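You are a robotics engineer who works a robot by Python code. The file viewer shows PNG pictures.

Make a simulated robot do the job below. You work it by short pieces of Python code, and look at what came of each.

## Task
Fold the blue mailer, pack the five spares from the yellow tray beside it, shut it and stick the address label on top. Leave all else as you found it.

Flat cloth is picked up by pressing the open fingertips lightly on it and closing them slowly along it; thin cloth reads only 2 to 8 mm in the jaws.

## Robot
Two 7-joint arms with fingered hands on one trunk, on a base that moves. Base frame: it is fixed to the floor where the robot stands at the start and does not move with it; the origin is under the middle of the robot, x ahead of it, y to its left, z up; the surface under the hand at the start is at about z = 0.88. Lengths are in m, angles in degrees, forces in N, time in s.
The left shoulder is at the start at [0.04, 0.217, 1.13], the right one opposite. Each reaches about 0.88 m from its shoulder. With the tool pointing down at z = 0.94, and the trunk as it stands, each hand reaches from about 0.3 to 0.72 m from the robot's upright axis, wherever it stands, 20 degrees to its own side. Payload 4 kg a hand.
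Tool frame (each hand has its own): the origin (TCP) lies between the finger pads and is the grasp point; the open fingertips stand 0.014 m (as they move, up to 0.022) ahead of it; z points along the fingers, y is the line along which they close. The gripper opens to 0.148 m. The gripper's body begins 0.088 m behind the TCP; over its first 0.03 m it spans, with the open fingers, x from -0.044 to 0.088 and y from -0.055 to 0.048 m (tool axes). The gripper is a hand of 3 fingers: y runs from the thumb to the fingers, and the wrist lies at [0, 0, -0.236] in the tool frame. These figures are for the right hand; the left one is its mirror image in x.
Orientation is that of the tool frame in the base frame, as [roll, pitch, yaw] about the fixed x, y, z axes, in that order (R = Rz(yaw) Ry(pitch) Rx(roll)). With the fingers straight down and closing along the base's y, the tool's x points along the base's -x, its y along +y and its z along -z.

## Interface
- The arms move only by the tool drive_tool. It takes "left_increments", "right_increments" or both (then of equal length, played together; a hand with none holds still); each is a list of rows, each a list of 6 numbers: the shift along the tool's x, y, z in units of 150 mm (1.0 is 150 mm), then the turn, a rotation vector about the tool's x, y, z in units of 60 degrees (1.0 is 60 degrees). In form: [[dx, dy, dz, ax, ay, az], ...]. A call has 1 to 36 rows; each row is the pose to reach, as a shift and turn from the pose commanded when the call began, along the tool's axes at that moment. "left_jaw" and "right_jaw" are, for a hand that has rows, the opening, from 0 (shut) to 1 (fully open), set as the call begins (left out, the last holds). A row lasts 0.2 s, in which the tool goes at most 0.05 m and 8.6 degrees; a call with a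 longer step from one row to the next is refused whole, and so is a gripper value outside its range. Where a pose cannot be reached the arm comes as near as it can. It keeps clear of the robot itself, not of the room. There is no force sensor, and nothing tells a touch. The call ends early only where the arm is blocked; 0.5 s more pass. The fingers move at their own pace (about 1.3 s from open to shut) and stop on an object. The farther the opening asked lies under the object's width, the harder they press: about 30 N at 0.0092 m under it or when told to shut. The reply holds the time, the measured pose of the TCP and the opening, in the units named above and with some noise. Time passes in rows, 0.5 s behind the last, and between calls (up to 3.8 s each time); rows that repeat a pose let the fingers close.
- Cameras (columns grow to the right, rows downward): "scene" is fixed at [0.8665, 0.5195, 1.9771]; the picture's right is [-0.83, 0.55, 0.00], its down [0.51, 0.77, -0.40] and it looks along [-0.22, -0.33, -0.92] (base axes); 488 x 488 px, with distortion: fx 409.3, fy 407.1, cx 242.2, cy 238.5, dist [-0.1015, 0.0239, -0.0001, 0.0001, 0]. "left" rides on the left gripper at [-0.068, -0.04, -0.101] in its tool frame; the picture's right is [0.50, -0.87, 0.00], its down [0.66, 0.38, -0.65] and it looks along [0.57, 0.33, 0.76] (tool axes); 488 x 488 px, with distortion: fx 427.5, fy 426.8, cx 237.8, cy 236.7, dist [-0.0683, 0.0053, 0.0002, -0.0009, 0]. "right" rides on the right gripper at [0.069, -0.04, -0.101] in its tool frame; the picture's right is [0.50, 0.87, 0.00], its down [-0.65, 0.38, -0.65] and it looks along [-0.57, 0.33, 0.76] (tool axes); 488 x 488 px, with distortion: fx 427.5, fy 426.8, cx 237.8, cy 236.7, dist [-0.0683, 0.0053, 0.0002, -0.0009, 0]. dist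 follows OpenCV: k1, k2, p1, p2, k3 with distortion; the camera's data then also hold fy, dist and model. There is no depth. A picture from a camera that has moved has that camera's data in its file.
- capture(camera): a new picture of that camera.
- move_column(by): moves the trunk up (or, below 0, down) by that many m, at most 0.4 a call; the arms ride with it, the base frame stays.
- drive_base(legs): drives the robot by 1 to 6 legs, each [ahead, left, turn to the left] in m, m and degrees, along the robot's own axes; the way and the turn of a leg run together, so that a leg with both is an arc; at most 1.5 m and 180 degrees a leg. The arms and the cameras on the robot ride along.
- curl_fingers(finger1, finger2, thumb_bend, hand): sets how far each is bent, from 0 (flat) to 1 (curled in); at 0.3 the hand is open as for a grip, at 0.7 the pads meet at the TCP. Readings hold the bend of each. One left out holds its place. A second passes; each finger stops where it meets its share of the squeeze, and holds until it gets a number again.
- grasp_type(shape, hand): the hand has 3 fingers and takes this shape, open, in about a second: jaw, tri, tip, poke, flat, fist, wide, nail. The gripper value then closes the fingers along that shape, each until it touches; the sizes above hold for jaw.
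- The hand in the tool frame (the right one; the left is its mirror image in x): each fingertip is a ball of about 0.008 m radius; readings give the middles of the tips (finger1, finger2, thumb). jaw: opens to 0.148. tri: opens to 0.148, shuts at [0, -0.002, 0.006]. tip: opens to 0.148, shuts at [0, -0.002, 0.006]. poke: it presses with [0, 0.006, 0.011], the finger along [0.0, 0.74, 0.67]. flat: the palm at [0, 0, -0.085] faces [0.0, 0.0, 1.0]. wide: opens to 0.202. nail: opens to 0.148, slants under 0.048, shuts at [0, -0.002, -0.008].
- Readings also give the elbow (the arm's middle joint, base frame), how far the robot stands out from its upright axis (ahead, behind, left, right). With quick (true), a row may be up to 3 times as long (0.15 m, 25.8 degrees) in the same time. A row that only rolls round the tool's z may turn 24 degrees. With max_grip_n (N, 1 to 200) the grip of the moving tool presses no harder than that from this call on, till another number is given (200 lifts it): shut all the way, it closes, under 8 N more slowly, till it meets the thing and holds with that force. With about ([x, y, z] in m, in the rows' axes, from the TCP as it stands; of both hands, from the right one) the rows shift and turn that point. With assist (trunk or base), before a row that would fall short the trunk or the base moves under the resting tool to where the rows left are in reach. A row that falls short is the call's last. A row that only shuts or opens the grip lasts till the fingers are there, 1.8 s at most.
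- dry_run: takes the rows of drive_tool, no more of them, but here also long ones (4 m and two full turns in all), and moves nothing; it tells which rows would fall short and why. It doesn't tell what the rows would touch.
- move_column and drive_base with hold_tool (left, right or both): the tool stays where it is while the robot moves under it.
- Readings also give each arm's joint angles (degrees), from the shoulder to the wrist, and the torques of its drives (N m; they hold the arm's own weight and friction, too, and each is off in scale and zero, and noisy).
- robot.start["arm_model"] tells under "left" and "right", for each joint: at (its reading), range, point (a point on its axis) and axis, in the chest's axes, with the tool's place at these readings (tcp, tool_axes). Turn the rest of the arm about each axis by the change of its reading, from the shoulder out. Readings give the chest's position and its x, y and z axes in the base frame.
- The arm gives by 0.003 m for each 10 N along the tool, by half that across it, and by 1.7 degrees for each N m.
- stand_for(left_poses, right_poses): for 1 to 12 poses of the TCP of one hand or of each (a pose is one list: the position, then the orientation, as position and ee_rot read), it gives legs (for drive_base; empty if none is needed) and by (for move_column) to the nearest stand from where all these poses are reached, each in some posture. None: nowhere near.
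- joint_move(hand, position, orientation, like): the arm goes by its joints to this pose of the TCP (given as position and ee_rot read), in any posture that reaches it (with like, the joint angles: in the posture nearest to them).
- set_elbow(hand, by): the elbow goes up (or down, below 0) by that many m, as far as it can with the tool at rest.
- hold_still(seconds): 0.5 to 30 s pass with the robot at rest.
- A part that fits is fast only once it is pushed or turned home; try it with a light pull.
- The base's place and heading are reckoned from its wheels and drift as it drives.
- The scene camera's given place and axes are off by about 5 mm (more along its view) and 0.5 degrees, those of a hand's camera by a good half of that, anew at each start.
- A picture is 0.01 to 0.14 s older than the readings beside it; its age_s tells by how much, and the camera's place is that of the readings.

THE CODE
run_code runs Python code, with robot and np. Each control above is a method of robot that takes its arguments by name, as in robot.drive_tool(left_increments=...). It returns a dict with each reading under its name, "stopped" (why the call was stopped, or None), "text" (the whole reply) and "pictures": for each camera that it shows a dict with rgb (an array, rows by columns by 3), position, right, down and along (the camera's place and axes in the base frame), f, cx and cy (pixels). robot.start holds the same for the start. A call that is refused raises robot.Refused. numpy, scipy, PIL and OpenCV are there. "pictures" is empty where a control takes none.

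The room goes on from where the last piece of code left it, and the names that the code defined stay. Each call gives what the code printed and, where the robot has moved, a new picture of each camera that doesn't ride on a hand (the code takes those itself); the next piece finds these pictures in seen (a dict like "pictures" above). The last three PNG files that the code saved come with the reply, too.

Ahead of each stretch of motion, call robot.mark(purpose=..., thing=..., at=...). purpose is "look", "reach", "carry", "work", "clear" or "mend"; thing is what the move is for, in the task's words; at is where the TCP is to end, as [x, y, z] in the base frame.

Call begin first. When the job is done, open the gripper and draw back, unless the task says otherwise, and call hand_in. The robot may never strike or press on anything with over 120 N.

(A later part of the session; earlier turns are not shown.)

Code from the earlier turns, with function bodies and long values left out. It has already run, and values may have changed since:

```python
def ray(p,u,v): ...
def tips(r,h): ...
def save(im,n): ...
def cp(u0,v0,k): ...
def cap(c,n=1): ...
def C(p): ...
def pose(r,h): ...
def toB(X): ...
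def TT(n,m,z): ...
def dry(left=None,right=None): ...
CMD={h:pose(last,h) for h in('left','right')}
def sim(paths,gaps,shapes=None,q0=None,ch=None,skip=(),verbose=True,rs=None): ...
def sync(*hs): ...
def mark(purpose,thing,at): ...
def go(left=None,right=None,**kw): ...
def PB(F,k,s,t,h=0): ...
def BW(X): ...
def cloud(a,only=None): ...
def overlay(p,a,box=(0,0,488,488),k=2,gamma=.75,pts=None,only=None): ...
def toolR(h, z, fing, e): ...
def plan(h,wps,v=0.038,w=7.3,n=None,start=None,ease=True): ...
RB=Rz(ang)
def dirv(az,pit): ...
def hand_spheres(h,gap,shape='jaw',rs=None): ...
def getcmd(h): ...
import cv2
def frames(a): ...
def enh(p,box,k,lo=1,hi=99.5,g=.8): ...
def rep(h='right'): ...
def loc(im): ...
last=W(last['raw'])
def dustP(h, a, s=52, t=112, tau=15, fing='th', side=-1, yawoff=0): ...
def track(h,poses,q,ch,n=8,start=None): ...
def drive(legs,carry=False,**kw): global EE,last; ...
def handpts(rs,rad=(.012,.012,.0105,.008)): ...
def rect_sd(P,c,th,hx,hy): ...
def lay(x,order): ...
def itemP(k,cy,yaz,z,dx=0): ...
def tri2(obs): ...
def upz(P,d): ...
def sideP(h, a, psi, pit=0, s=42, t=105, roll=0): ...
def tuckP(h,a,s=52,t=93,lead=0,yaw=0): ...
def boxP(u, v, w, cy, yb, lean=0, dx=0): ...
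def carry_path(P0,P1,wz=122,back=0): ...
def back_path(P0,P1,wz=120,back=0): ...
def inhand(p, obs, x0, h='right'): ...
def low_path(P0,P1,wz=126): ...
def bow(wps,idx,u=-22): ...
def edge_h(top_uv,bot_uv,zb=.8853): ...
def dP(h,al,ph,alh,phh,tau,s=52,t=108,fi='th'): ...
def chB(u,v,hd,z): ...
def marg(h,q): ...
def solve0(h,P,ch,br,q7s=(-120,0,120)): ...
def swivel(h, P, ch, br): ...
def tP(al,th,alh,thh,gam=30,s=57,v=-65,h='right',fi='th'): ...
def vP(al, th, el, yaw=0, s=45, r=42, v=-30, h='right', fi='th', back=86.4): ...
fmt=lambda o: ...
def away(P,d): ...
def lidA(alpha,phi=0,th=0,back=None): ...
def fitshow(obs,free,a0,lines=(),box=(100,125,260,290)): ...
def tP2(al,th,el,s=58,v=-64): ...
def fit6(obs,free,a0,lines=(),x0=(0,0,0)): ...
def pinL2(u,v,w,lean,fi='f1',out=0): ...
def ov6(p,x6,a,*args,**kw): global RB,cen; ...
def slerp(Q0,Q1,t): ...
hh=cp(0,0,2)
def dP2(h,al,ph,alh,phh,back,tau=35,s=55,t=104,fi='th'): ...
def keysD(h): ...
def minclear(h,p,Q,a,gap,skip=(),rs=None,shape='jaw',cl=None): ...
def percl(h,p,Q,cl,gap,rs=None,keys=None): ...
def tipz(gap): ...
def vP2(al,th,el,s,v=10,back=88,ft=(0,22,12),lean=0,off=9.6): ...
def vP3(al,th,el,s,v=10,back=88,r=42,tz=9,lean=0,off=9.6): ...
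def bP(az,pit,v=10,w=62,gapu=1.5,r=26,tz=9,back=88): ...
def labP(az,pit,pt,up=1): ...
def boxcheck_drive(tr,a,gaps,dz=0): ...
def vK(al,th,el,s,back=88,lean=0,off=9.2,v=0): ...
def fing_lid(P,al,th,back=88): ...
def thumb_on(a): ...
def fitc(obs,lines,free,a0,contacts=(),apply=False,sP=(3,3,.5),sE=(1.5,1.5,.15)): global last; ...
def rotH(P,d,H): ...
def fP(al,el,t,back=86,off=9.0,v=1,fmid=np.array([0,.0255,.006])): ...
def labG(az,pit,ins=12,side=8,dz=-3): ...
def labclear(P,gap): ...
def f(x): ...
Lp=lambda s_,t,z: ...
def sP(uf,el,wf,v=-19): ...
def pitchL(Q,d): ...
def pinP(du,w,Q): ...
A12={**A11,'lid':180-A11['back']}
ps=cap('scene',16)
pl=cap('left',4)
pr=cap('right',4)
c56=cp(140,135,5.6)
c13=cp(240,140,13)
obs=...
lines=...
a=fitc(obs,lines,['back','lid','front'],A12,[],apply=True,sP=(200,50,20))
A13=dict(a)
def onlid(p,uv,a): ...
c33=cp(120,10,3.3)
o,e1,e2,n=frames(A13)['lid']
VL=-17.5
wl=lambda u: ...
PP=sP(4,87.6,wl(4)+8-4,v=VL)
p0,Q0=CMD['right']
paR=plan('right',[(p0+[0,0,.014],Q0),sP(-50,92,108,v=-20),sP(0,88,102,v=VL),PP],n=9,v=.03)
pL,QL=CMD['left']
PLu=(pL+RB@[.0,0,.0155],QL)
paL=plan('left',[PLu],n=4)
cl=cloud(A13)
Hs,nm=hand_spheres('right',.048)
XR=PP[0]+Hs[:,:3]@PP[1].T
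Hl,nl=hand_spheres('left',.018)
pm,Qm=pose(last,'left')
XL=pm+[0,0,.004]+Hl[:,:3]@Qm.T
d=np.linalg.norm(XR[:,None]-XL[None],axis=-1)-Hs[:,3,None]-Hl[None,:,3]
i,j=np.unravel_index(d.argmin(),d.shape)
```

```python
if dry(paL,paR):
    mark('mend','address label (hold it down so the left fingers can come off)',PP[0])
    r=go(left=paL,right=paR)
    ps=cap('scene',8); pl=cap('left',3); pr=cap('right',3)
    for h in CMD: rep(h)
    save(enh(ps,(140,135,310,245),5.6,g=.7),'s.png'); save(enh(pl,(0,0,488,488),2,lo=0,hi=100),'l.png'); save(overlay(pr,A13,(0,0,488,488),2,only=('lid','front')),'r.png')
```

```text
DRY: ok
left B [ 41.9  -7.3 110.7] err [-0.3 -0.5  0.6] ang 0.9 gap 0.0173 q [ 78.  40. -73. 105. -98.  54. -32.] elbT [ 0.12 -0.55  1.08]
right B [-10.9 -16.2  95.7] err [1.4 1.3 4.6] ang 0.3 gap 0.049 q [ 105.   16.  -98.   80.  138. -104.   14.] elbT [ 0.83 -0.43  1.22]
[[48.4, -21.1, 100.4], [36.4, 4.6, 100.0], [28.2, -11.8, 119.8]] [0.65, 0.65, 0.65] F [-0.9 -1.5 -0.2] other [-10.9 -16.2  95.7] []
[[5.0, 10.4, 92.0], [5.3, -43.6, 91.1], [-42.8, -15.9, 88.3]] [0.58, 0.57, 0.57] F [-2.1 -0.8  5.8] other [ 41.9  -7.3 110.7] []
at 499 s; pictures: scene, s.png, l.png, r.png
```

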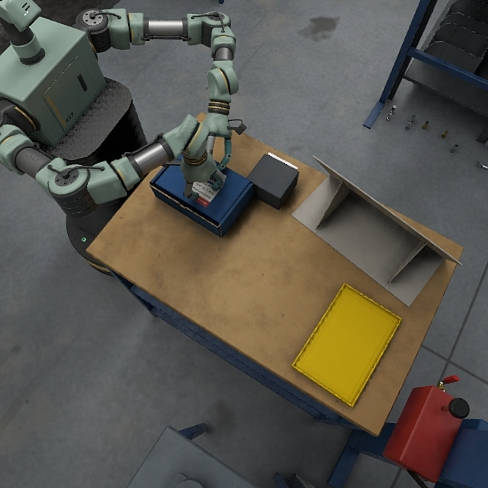

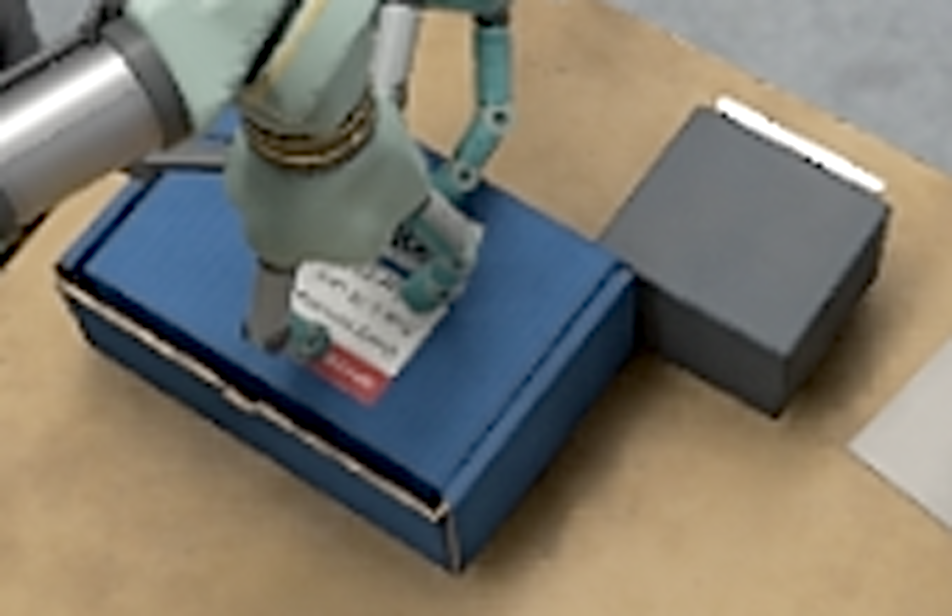

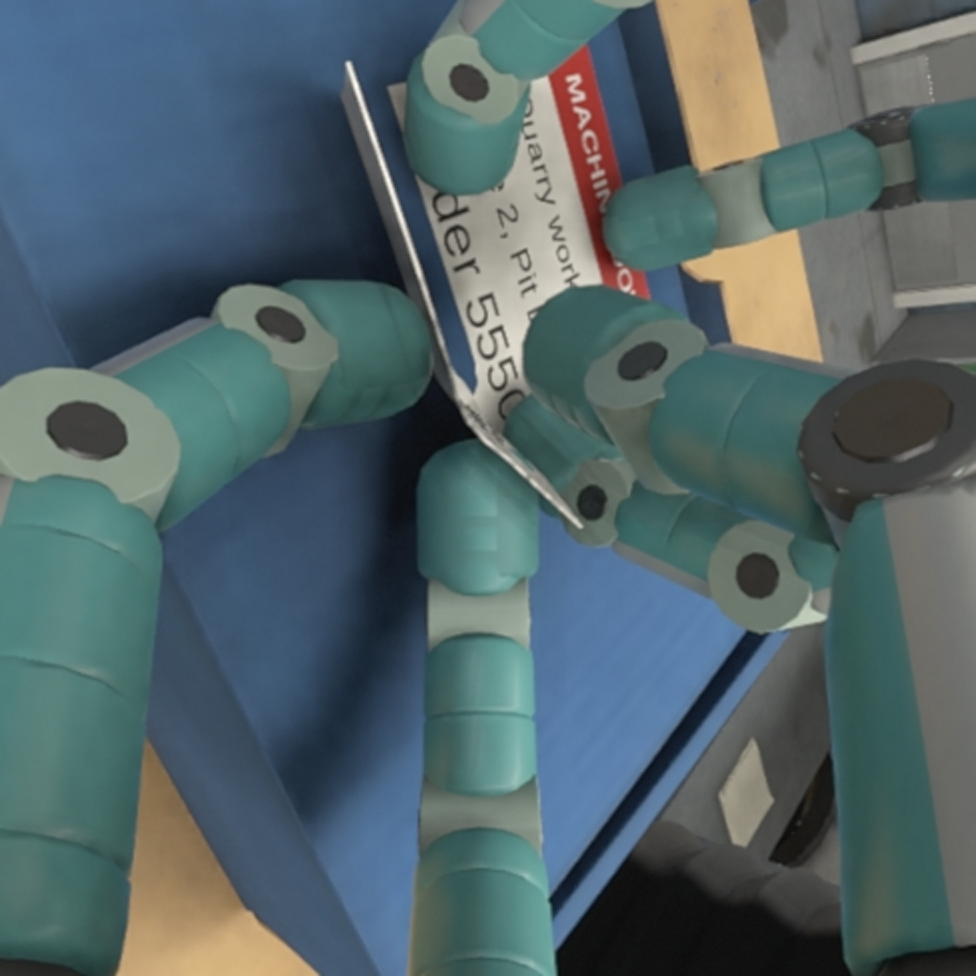

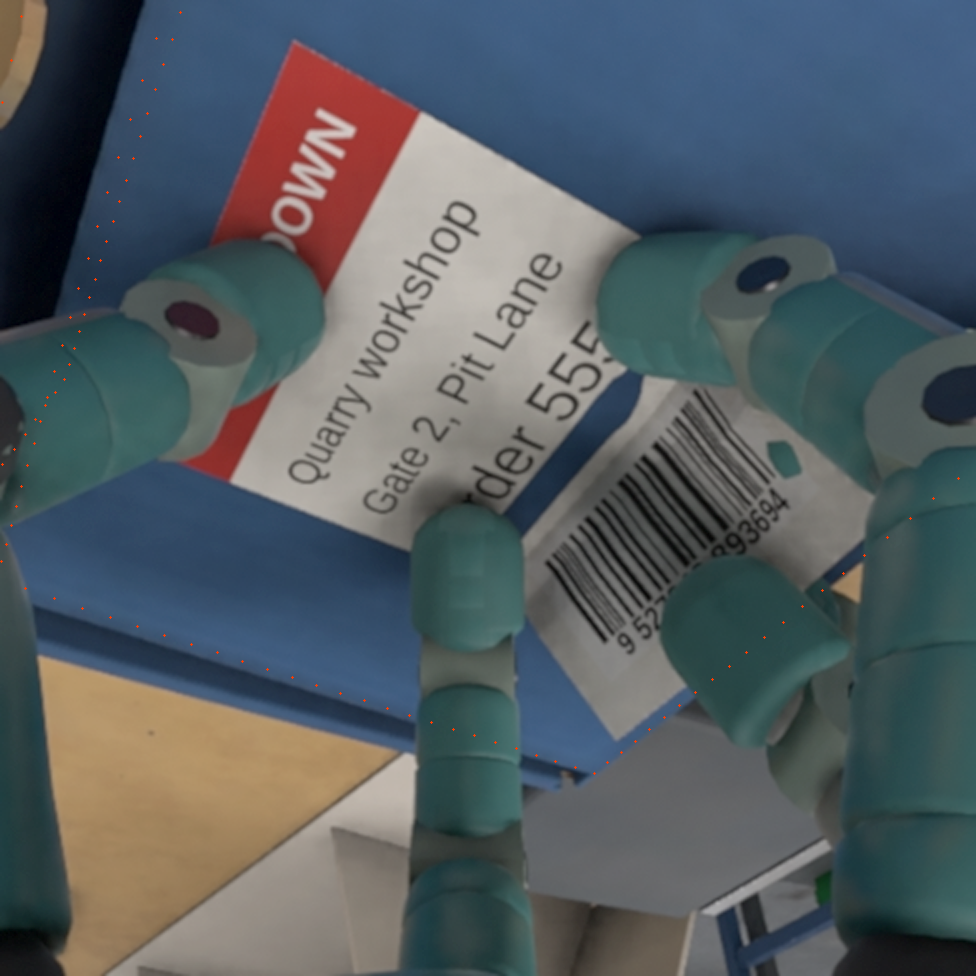

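```python
pL,QL=CMD['left']
paR=[upz(CMD['right'],-.0015),upz(CMD['right'],-.003)]
paL=[CMD['left']]+plan('left',[(pL+RB@[.008,0,-.004],QL),(pL+RB@[.028,0,-.0045],QL)],n=7)
mark('mend','address label (free the left fingers from its sticky side)',paL[-1][0])
r=go(left=paL,right=paR)
ps=cap('scene',8); pl=cap('left',3); pr=cap('right',3)
for h in CMD: rep(h)
save(enh(ps,(140,135,310,245),5.6,g=.7),'s.png'); save(enh(pl,(0,0,488,488),2,lo=0,hi=100),'l.png'); save(overlay(pr,A13,(0,0,488,488),2,only=('lid','front')),'r.png')
```

```text
left B [ 69.6  -6.3 105.8] err [-0.6  0.4  0.2] ang 0.9 gap 0.0172 q [ 77.  43. -72. 104. -95.  55. -38.] elbT [ 0.11 -0.56  1.07]
right B [-11.1 -16.2  95.6] err [1.2 1.3 7.5] ang 0.3 gap 0.0493 q [ 105.   16.  -98.   80.  138. -104.   14.] elbT [ 0.83 -0.43  1.22]
[[76.0, -20.2, 95.5], [64.4, 6.3, 95.3], [55.8, -10.8, 114.9]] [0.65, 0.65, 0.65] F [-2.1 -2.5 -0.9] other [-11.1 -16.2  95.6] []
[[5.2, 10.7, 89.3], [5.1, -44.1, 90.0], [-43.0, -15.8, 88.2]] [0.57, 0.57, 0.57] F [-3.  -0.5 11.5] other [ 69.6  -6.3 105.8] []
at 501 s; pictures: scene, s.png, l.png, r.png
```

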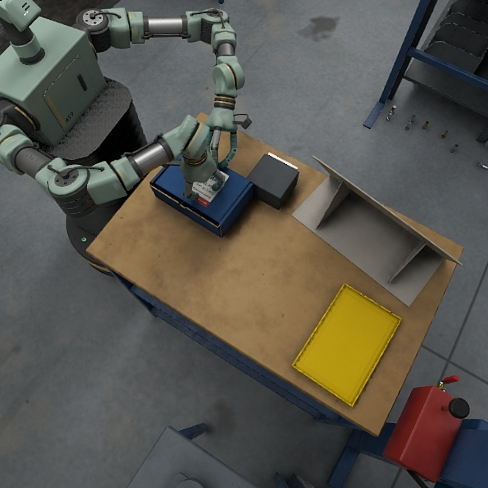

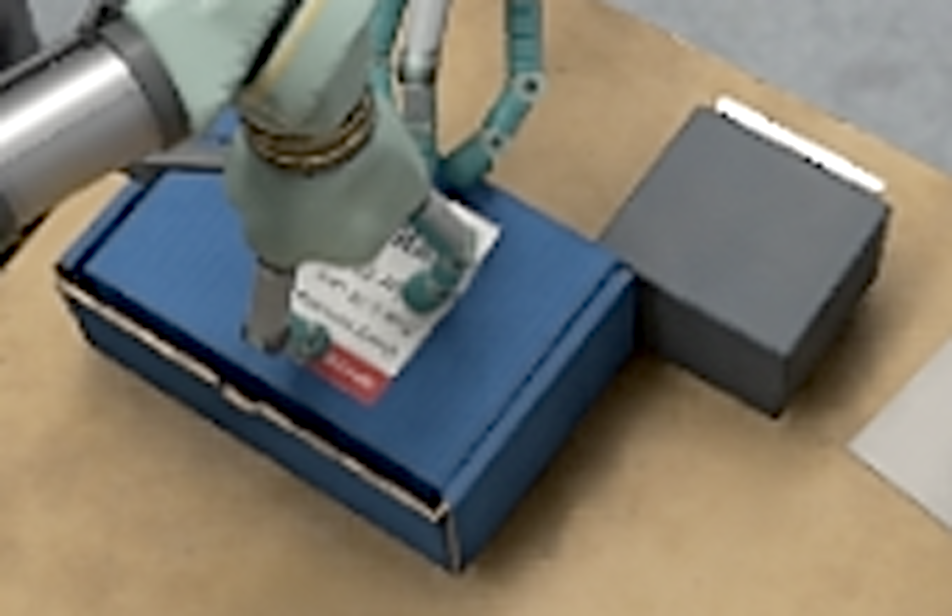

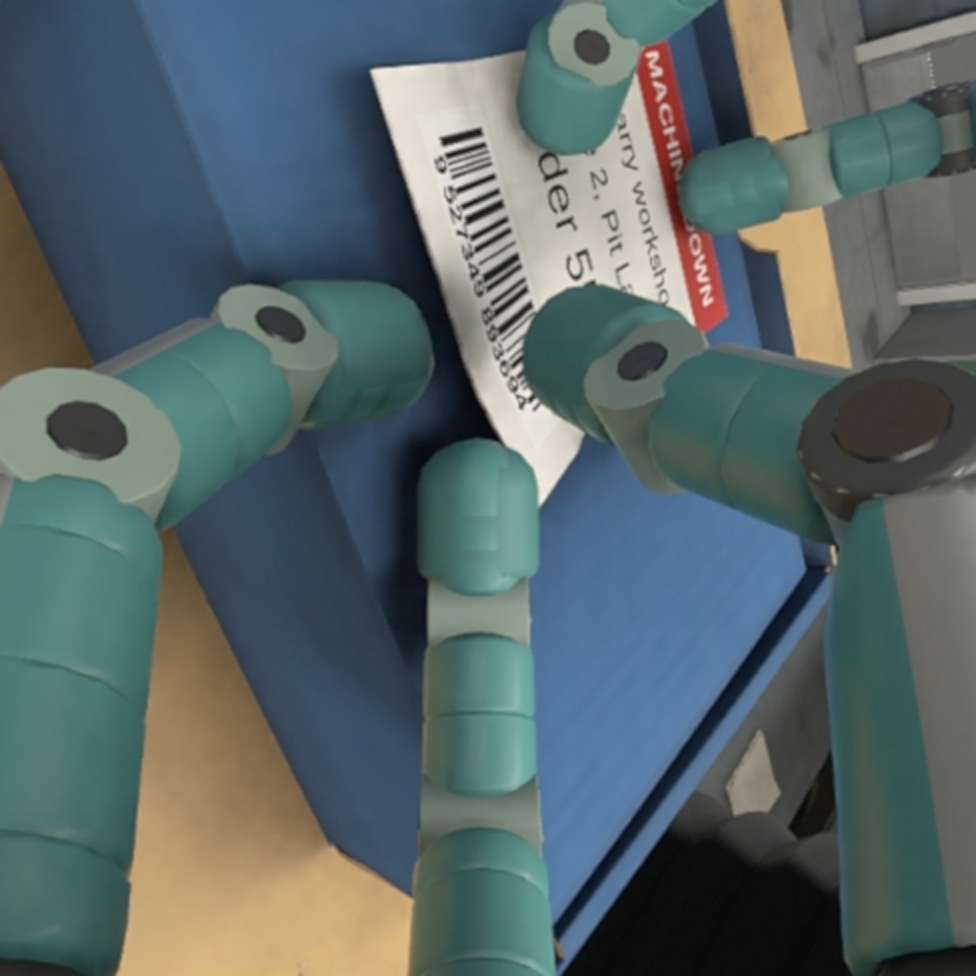

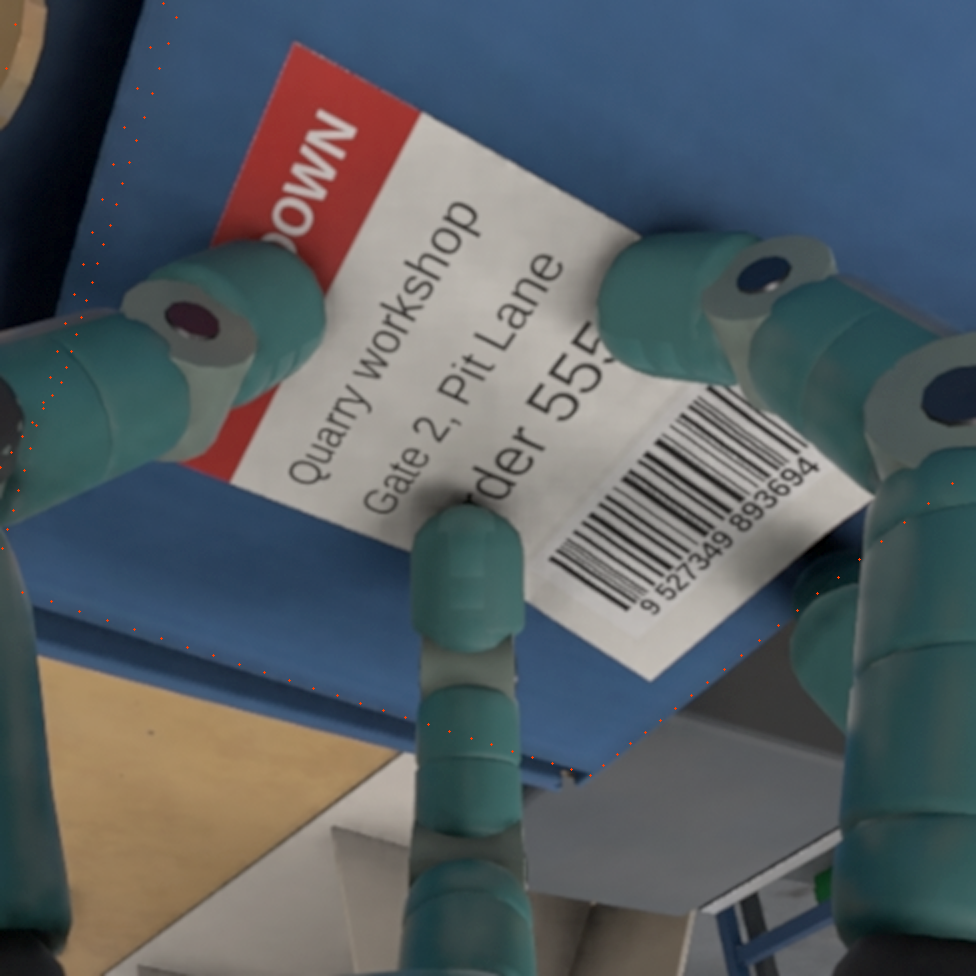

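```python
pL,QL=CMD['left']; cl=cloud(A13)
PB2=bP(195,35,v=-8,w=60,gapu=0,r=16.5,tz=6,back=88)
paL=plan('left',[(pL+RB@[.025,0,.002],QL),(BW([117,-5,100]),slerp(QL,PB2[1],.4)),(BW([118,-4,70]),slerp(QL,PB2[1],.9)),(PB2[0]+RB@[.004,0,0],PB2[1])],n=8)
paL+=plan('left',[(PB2[0]+RB@[-.016,0,0],PB2[1])],n=4,start=paL[-1])
PH=sP(-50-16,96,101,v=VL)
paR=[CMD['right']]*4+plan('right',[upz(CMD['right'],.02),sP(-40,93,106,v=VL),PH],n=8)
print([minclear('left',*P,None,.018,cl=cl) for P in paL[:8]]); print([minclear('right',*P,None,.048,cl=cl) for P in paR[4:]])
sim({'left':paL,'right':paR},{'left':.018,'right':.048})
if dry(paL,paR):
    mark('mend','blue mailer (ease it off the dispenser and back it for the stroke)',paL[-1][0])
    r=go(left=paL,right=paR)
    ps=cap('scene',8); pl=cap('left',3); pr=cap('right',3)
    for h in CMD: rep(h)
    save(enh(ps,(130,135,300,255),5.6,g=.7),'s.png'); save(enh(pl,(0,0,488,488),2,lo=0,hi=100),'l.png'); save(enh(pr,(0,0,488,488),2,lo=0,hi=100),'r.png')
```

```text
[(np.float64(2.8), 'lid:f2'), (np.float64(3.8), 'lid:f2tip'), (np.float64(13.7), 'back:f2tip'), (np.float64(20.2), 'back:f2tip'), (np.float64(14.1), 'back:thtip'), (np.float64(11.0), 'back:thtip'), (np.float64(6.1), 'back:thtip'), (np.float64(3.0), 'back:thtip')]
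[(np.float64(1.8), 'lid:thtip'), (np.float64(13.1), 'lid:f1tip'), (np.float64(15.3), 'lid:f1tip'), (np.float64(17.1), 'lid:f1tip'), (np.float64(17.4), 'front:thtip'), (np.float64(17.8), 'lid:f1tip'), (np.float64(15.6), 'lid:f1tip'), (np.float64(14.3), 'lid:f1tip')]
left 12 rows err 0.0001 q [ 70.  42. -70.  95. -86.  62. -60.] elb [ 0.11 -0.57  1.04] wr [ 0.28 -0.35  1.07]
right 12 rows err 0.0001 q [ 106.   21.  -98.   84.  142. -117.   18.] elb [ 0.86 -0.44  1.22] wr [ 0.62 -0.3   1.23]
   l-disp 48 f1@7 | l-table 32 f1tip@9 | r-table 74 thtip@0 | a- 47 thtip/f1@0
DRY: ok
left B [89.  -2.7 50.1] err [-0.   1.5  0.6] ang 0.9 gap 0.0164 q [ 72.  42. -72.  96. -86.  61. -58.] elbT [ 0.11 -0.57  1.05]
right B [-81.2 -17.5 108.8] err [ 0.  -0.   0.2] ang 0.3 gap 0.0493 q [ 109.   21. -103.   84.  142. -112.   15.] elbT [ 0.86 -0.44  1.24]
[[94.0, -16.8, 39.3], [85.7, 10.9, 40.1], [74.7, -5.9, 58.8]] [0.65, 0.65, 0.66] F [-0.9 -3.6 -2.3] other [-81.2 -17.5 108.8] []
[[-65.1, 10.9, 100.6], [-66.0, -45.4, 100.9], [-113.9, -17.1, 105.9]] [0.57, 0.57, 0.57] F [ 0.8 -0.7 -0.3] other [89.  -2.7 50.1] []
at 504 s; pictures: scene, s.png, l.png, r.png
```

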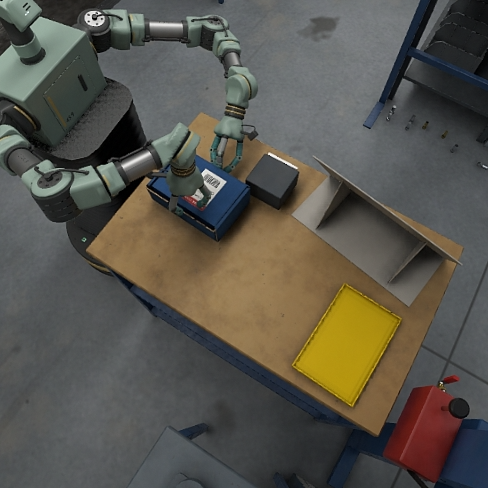

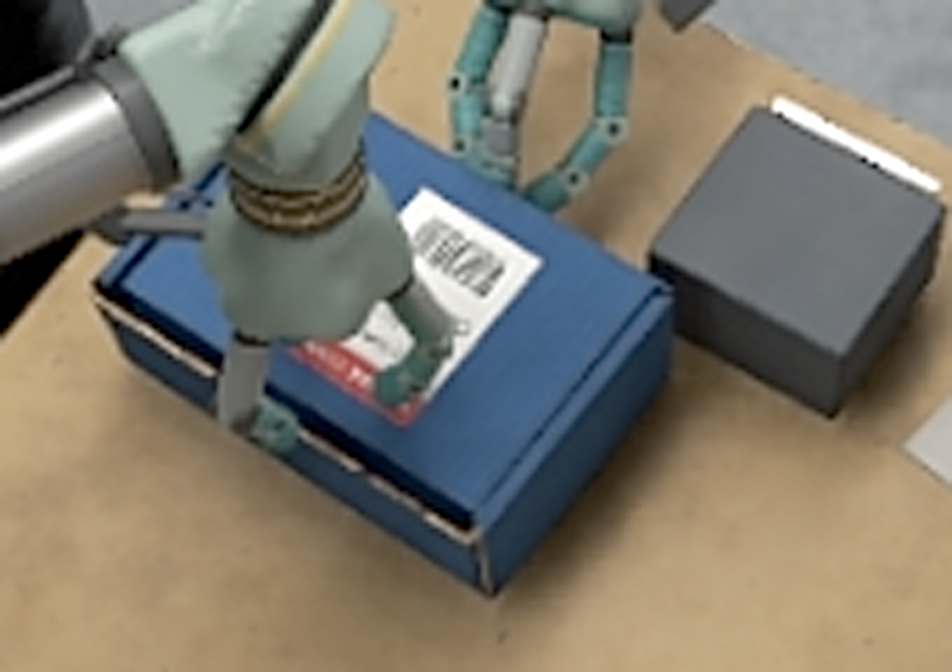

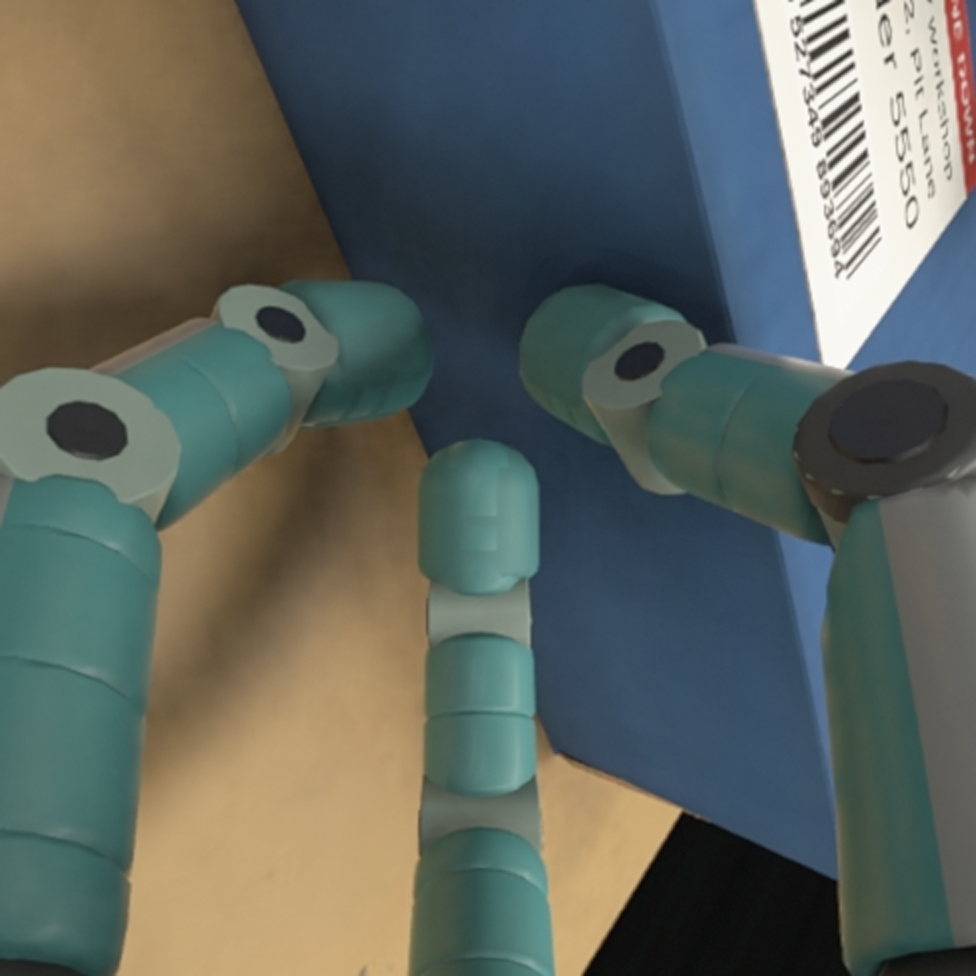

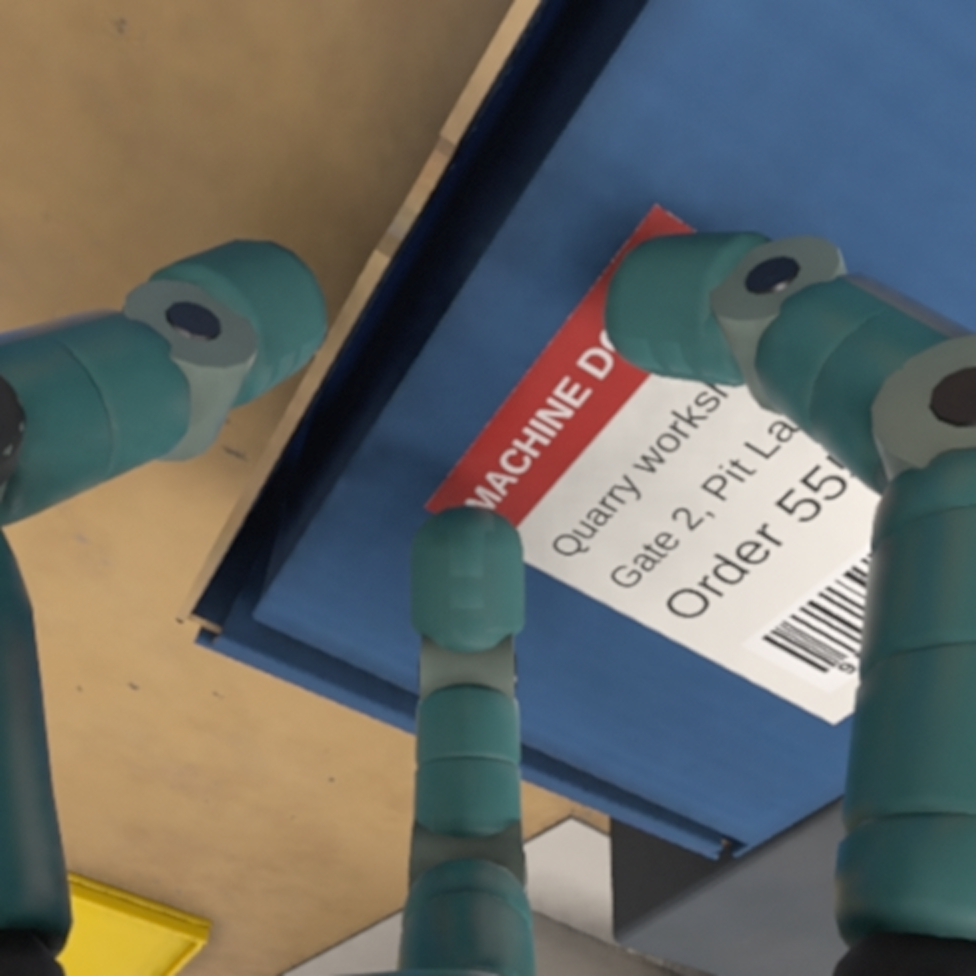

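```python
c56=cp(130,135,5.6)
obs=[('base',-79.5,-123,ps,c56(492,596)),('front',82.5,-120,ps,c56(476,536)),('lid',154,-112,ps,c56(475,512)),('lid',0,-112,ps,c56(652,283)),('base',79.5,-123,ps,c56(672,378)),('front',82.5,120,ps,c56(96,292)),('base',-79.5,123,ps,c56(130,358)),
('front',82.5,-120,pr,hh(180,620)),('lid',154,-112,pr,hh(254,618)),('lid',0,-112,pr,hh(742,853)),('base',79.5,123,pl,hh(554,752))]
lines=[('lid',(154,112),(154,-112),pr,hh(648,0)),('front',(82.5,120),(82.5,-120),pr,hh(524,0)),('lid',(0,112),(0,-112),pl,hh(655,0)),('lid',(0,112),(0,-112),pl,hh(830,830)),('base',(79.5,120),(79.5,-120),pl,hh(236,0))]
a=fitc(obs,lines,['back','lid','front'],A13,[('back',tips(last,'left')[2])],apply=True,sP=(50,20,10)); A14=dict(a)
for nm_,p_,uv in(('head near R',pr,hh(657,203)),('head far R',pr,hh(425,507)),('free far R',pr,hh(834,724)),('free near S',ps,c56(424,187)),('free far S',ps,c56(542,262)),('head far S',ps,c56(402,428)),('free near L',pl,hh(829,385))):
    print(nm_,onlid(p_,uv,A14))
KS=[(-50,99,0),(-25,96,0),(-4,87.6,0),(25,87.6,0),(53,87.6,0)]
wl=lambda u: 81.7+u*.04
wps=[sP(u,el,wl(u)+8-4,v=VL) for u,el,_ in KS]
def tP3(ut,el,wt,v=VL):
    Q=toolR('right',dirv(0,el),'th',dirv(0,el+90)); return BW([ut,v,wt])-Q@[0,-.032,.006],Q
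wps+=[tP3(22,78,wl(22)+8-3),tP3(40,70,wl(40)+8-3),tP3(54,68,wl(54)+8-3)]
Hs,nm=hand_spheres('right',.049); Hl,nl=hand_spheres('left',.0165); pm,Qm=pose(last,'left'); XL=pm+Hl[:,:3]@Qm.T
for P in wps:
    XR=P[0]+[0,0,.003]+Hs[:,:3]@P[1].T; d=np.linalg.norm(XR[:,None]-XL[None],axis=-1)-Hs[:,3,None]-Hl[None,:,3]; i,j=np.unravel_index(d.argmin(),d.shape); print(toB(P[0]).round(0),int(d.min()*1000),nm[i],nl[j])
```

```text
res [ 0.4  1.  -1.7  0.9  0.2 -0.1  2.2 -0.3 -0.2 -0.2 -0.4 -0.4  0.3 -0.1
  0.2  0.5 -0.1 -0.1  0.7 -0.7  0.7  0.3  0.1  0.6 -2.4 -2.8  0.1  0. ] shift [-16.7   0.6] turn -0.55 drift [0.2 0.9] 0.03 {'back': 87.5, 'lid': 94.7, 'front': 86.5} alpha -2.3
box T [ 0.5771 -0.3142  0.8821] yaw T -183.32
head near R [-52.4  21.1  80. ]
head far R [-53.2 -55.7  80. ]
free far R [ 60.4 -56.   84.4]
free near S [59.3 19.7 84.4]
free far S [ 58.2 -56.8  84.3]
head far S [-56.1 -55.3  79.8]
free near L [64.5 14.7 84.6]
[-65. -17.  92.] 123 f1 th
[-40. -18.  92.] 101 f1 th
[-20. -18.  91.] 82 f1 th
[  9. -18.  92.] 55 f1 th
[ 37. -18.  93.] 30 f1 th
[ 52. -17. 100.] 19 f1tip th
[ 68. -18. 105.] 8 f1tip th
[ 81. -18. 106.] 0 f1tip th
at 504 s; pictures: none, as the robot has not moved
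```

```python
wps=wps[:5]+[tP3(22,77,wl(22)+8-3),tP3(46,65,wl(46)+8-3)]
paR=plan('right',[wps[0]],n=2)
paR+=plan('right',wps[1:],start=wps[0],v=.02,w=5)
PU=(BW([45,-15,140]),slerp(wps[-1][1],wps[4][1],.3)); paR+=plan('right',[upz(wps[-1],.015),PU],start=wps[-1],n=3)
print(len(paR)); sim({'right':paR},{'left':.0165,'right':.049})
if dry(None,paR):
    mark('work','address label (smooth it down)',wps[-1][0])
    r=go(right=paR)
    ps=cap('scene',8); pl=cap('left',4); pr=cap('right',3)
    for h in CMD: rep(h)
    save(enh(ps,(130,135,300,255),5.6,g=.7),'s.png'); save(enh(pl,(244,0,488,244),4,lo=0,hi=100),'l.png'); save(enh(pr,(0,0,488,488),2,lo=0,hi=100),'r.png')
```

```text
18
right 18 rows err 0.0001 q [  98.   19.  -81.   82.  133. -103.   15.] elb [ 0.85 -0.43  1.18] wr [ 0.61 -0.3   1.25]
   r-disp 53 f2tip@12 | r-table 77 thtip@5 | a- 1 th/f1tip@14
DRY: ok
right B [ 46.2 -16.4 141.1] err [ 1.2 -1.4  1.1] ang 0.3 gap 0.047 q [103.  20. -88.  82. 136. -96.  10.] elbT [ 0.85 -0.43  1.21]
[[111.0, -15.4, 39.3], [102.4, 12.2, 40.1], [91.6, -4.9, 60.6]] [0.65, 0.65, 0.65] F [-0.4 -2.6 -0.8] other [ 46.2 -16.4 141.1] []
[[63.1, 11.9, 140.5], [64.2, -44.9, 140.6], [17.5, -16.0, 125.3]] [0.57, 0.57, 0.57] F [-0.2 -0.9 -1.5] other [105.9  -1.4  50.1] []
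at 508 s; pictures: scene, s.png, l.png, r.png
```

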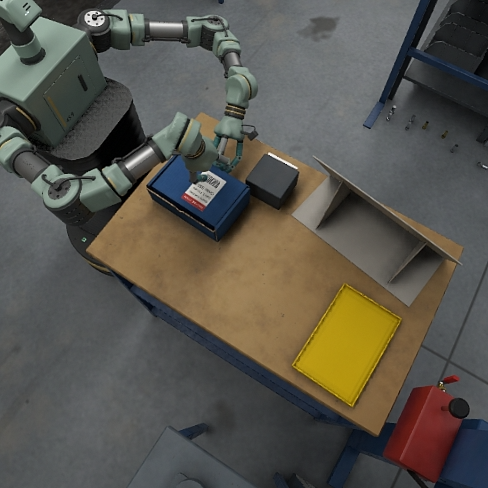

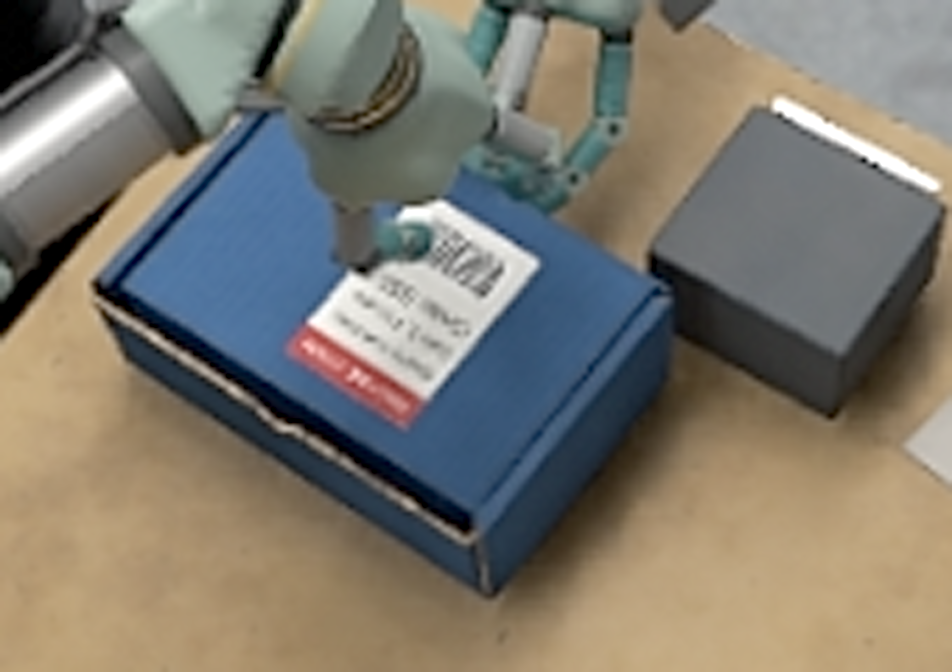

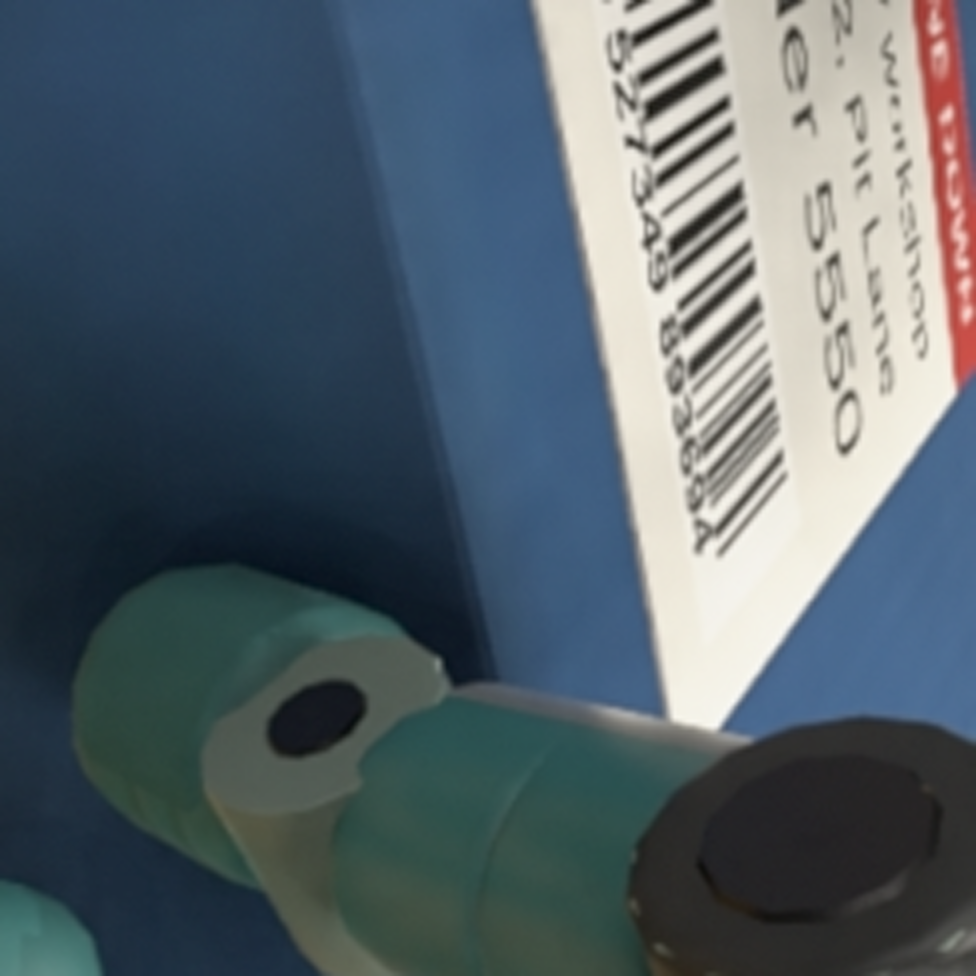

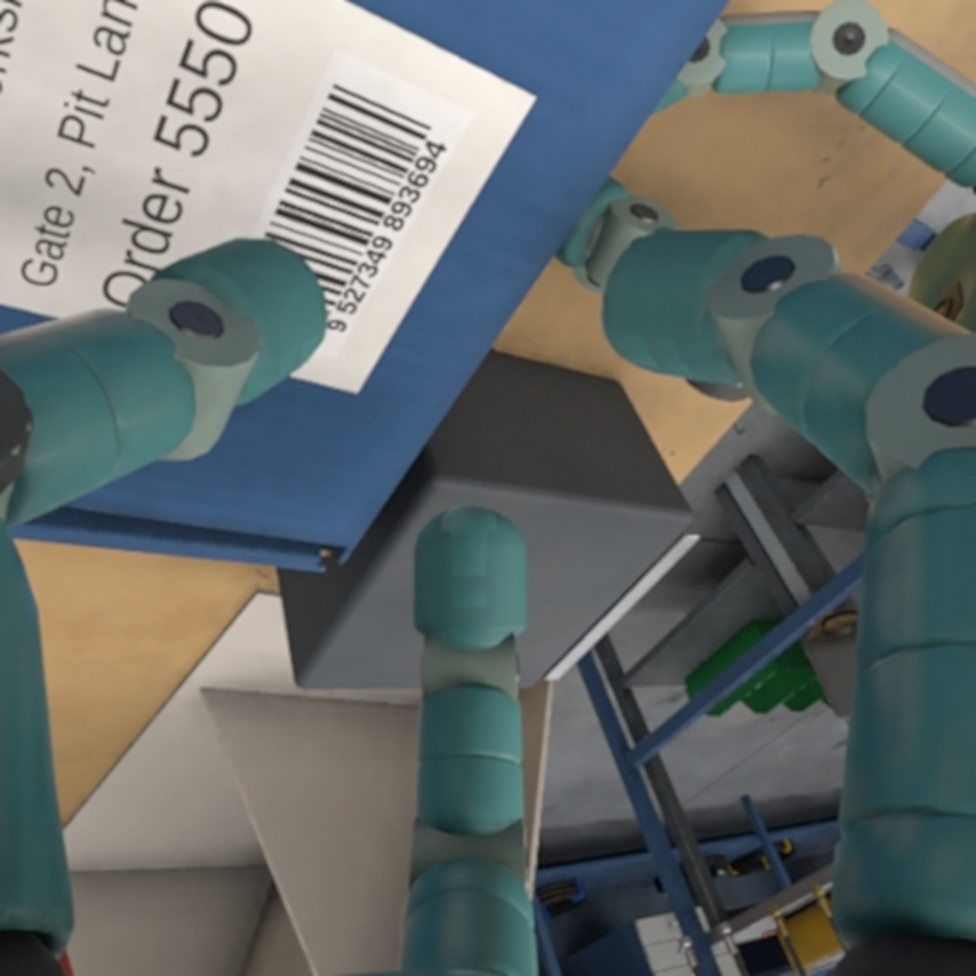

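```python
pL,QL=CMD['left']; pR,QR=CMD['right']
QLe=toolR('left',dirv(215,55),'th',[0,0,1]); QRe=toolR('right',dirv(-30,70),'th',dirv(-30,160))
PLe=(BW([235,130,255]),QLe); PRe=(BW([-130,120,255]),QRe)
fullL=plan('left',[(pL+RB@[.03,.004,.012],QL),(BW([175,50,150]),slerp(QL,QLe,.4)),PLe],n=10)
fullR=plan('right',[(BW([0,10,190]),slerp(QR,QRe,.2)),PRe],n=10)
cl=cloud(A14); gaps=[.0165]*4+[.04,.065,.09,.115,.14,.148]
print([minclear('left',*P,None,g,cl=cl)[0] for P,g in zip(fullL,gaps)],[minclear('right',*P,None,.148,cl=cl)[0] for P in fullR])
sim({'left':fullL,'right':fullR},{'left':gaps,'right':.148})
if dry(fullL,fullR):
    mark('clear','blue mailer',PRe[0])
    r=go(left=fullL[:4],right=fullR[:4],right_jaw=1)
    r=go(left=fullL[4:],right=fullR[4:],left_jaw=.148/.202)
    ps=cap('scene',16); pl=cap('left',4); pr=cap('right',4)
    save(enh(ps,(130,135,300,255),5.6,g=.7),'s.png'); save(enh(pl,(0,0,488,488),2,lo=0,hi=100),'l.png'); save(enh(pr,(0,0,488,488),2,lo=0,hi=100),'r.png')
```

```text
[np.float64(17.1), np.float64(36.0), np.float64(52.0), np.float64(74.8), np.float64(95.4), 99, 99, 99, 99, 99] [np.float64(31.8), np.float64(53.7), np.float64(67.8), np.float64(81.3), np.float64(97.4), 99, 99, 99, 99, 99]
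left 10 rows err 0.0000 q [107.  62. -71. 116. -94.  97. -32.] elb [ 0.03 -0.66  1.2 ] wr [ 0.22 -0.51  1.33]
right 10 rows err 0.0000 q [ 127.   50.  -89.  121.  149. -100.   54.] elb [ 1.03 -0.56  1.29] wr [ 0.77 -0.49  1.36]
   l-disp 50 f1@0 | l-table 38 f1tip@0 | a- 72 th/f1tip@0
DRY: ok
left B [165.3  36.7 128.9] err [-0.   0.5  2.5] ang 1.0 gap 0.0178 q [ 82.  52. -71. 105. -89.  71. -47.] elbT [ 0.07 -0.6   1.1 ]
right B [-19.4  22.9 204.5] err [0.1 0.2 0.4] ang 0.2 gap 0.1474 q [113.  31. -90.  96. 142. -96.  25.] elbT [ 0.92 -0.47  1.26]
left B [231.2 128.8 259.2] err [-3.8 -1.2  4.2] ang 1.1 gap 0.1477 q [108.  60. -72. 115. -94.  98. -32.] elbT [ 0.04 -0.66  1.21]
right B [-130.3  120.3  255.3] err [-0.3  0.3  0.3] ang 0.1 gap 0.1474 q [131.  50. -94. 122. 148. -96.  51.] elbT [ 1.03 -0.57  1.3 ]
at 512 s; pictures: scene, s.png, l.png, r.png
```

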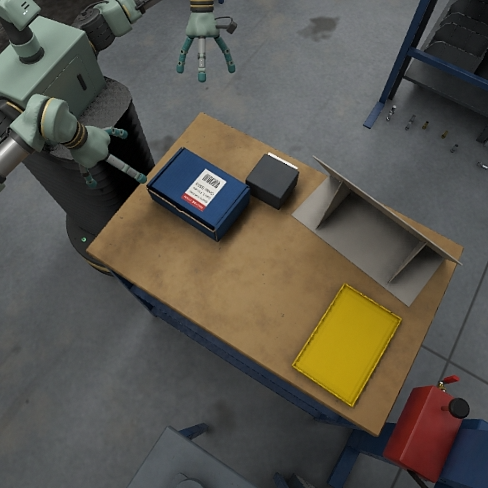

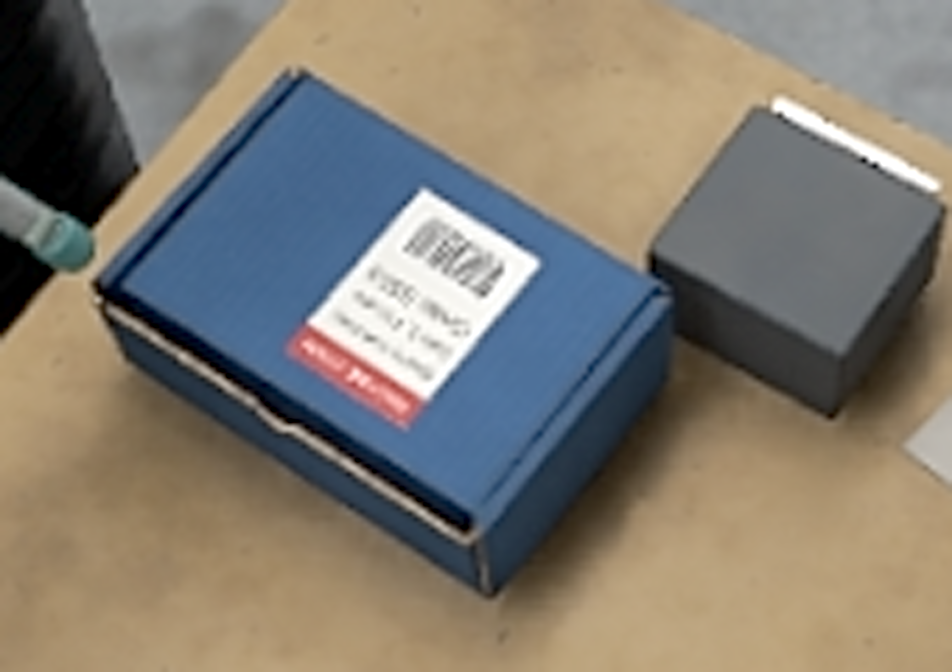

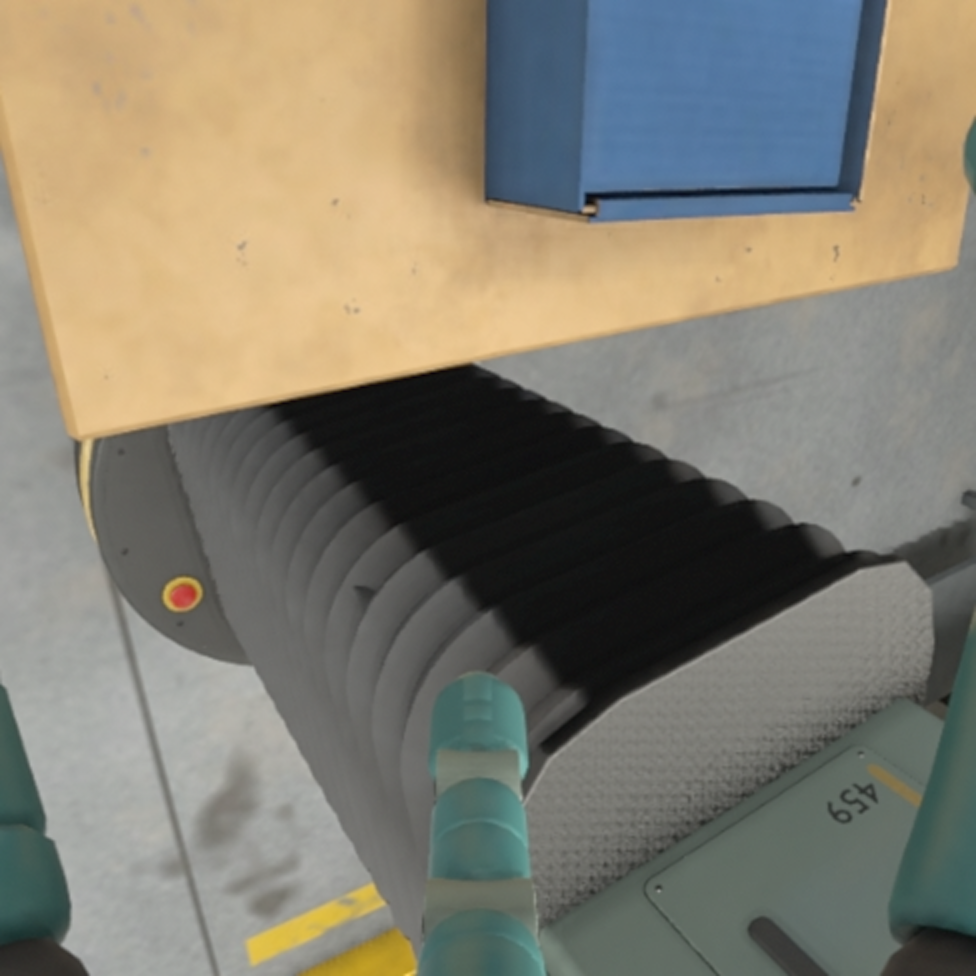

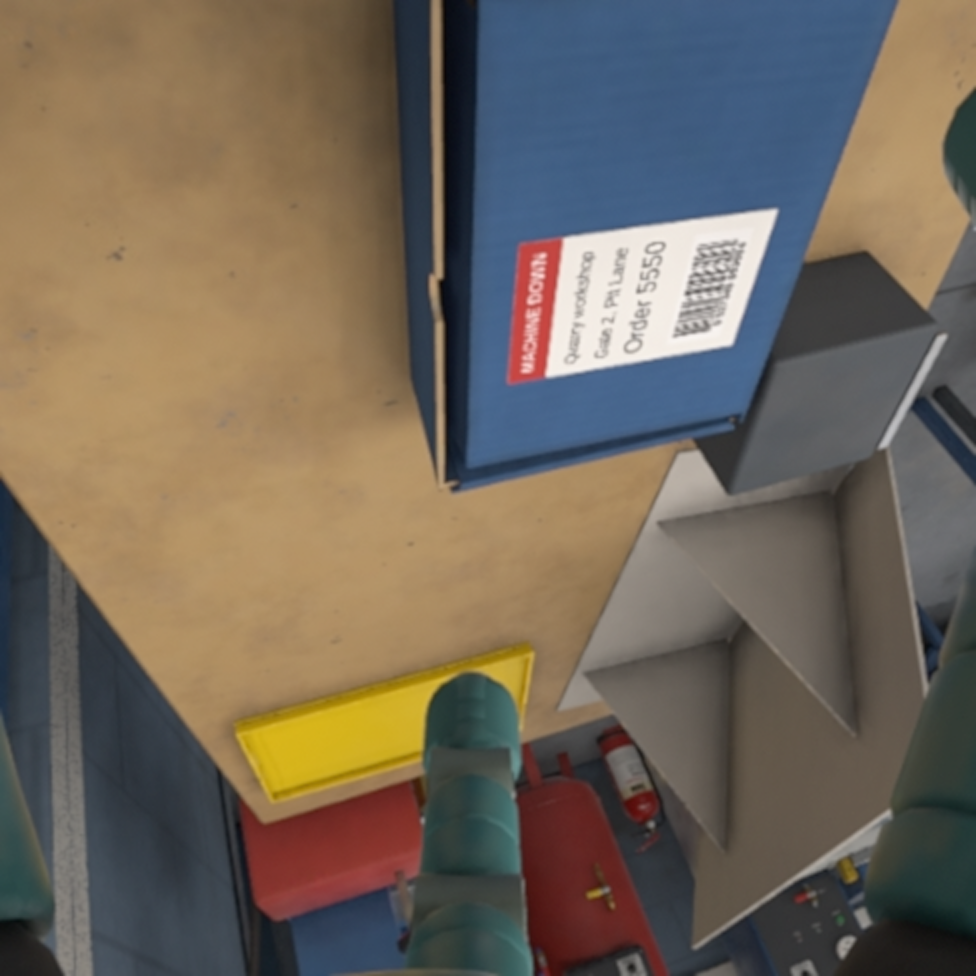

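```python
obs=[('base',-79.5,-123,ps,c56(490,596)),('front',82.5,-120,ps,c56(474,538)),('lid',154,-112,ps,c56(473,514)),('lid',0,-112,ps,c56(652,283)),('lid',0,112,ps,c56(302,72)),('lid',154,112,ps,c56(120,290)),('base',79.5,-123,ps,c56(672,378)),('front',82.5,120,ps,c56(96,294)),('base',-79.5,123,ps,c56(130,360)),
('front',82.5,-120,pr,hh(441,487)),('lid',154,-112,pr,hh(467,470)),('lid',0,-112,pr,hh(745,416)),('base',-79.5,-123,pr,hh(412,383)),('base',79.5,123,pl,hh(486,201)),('lid',0,112,pl,hh(585,192)),('lid',154,112,pl,hh(838,187)),('front',82.5,120,pl,hh(860,202))]
a=fitc(obs,[('lid',(154,112),(154,-112),pr,hh(479,0)),('front',(82.5,120),(82.5,-120),pr,hh(436,0))],['back','lid','front'],A14,[],sE=(4,4,.4))
F=frames(a); print('gap lid edge to front wall mm',(F['tuck'][0][0]-1.75-PB(F,'front',82.5,0)[0]).round(1))
s0=robot.start['pictures']['scene']['rgb']
im=np.hstack([s0[90:450,70:480],ps['rgb'][90:450,70:480].astype(np.uint8)])
save(cv2.resize(im,None,fx=1.2,fy=1.2,interpolation=cv2.INTER_CUBIC),'cmp.png')
save(cv2.resize(((s0.astype(float)+ps['rgb'])/2).astype(np.uint8),None,fx=2,fy=2,interpolation=cv2.INTER_CUBIC),'mix.png')
```

```text
res [ 1.   0.8 -1.  -0.  -0.1  0.2  0.8  0.2  1.6  1.   0.4 -0.8 -0.7 -0.7
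 -0.9 -0.6 -0.3 -0.2  0.6  0.  -0.1 -0.5 -0.3 -0.6  0.3 -0.6 -0.   0.3
  1.  -0.   0.3 -0.8  0.1 -0.5 -0.6  0.5] shift [-0.6  0.8] turn 0.41 drift [-1.7 -0.6] 0.24 {'back': 89.2, 'lid': 93.0, 'front': 86.7} alpha -2.2
gap lid edge to front wall mm 9.2
at 512 s; pictures: cmp.png, mix.png
```

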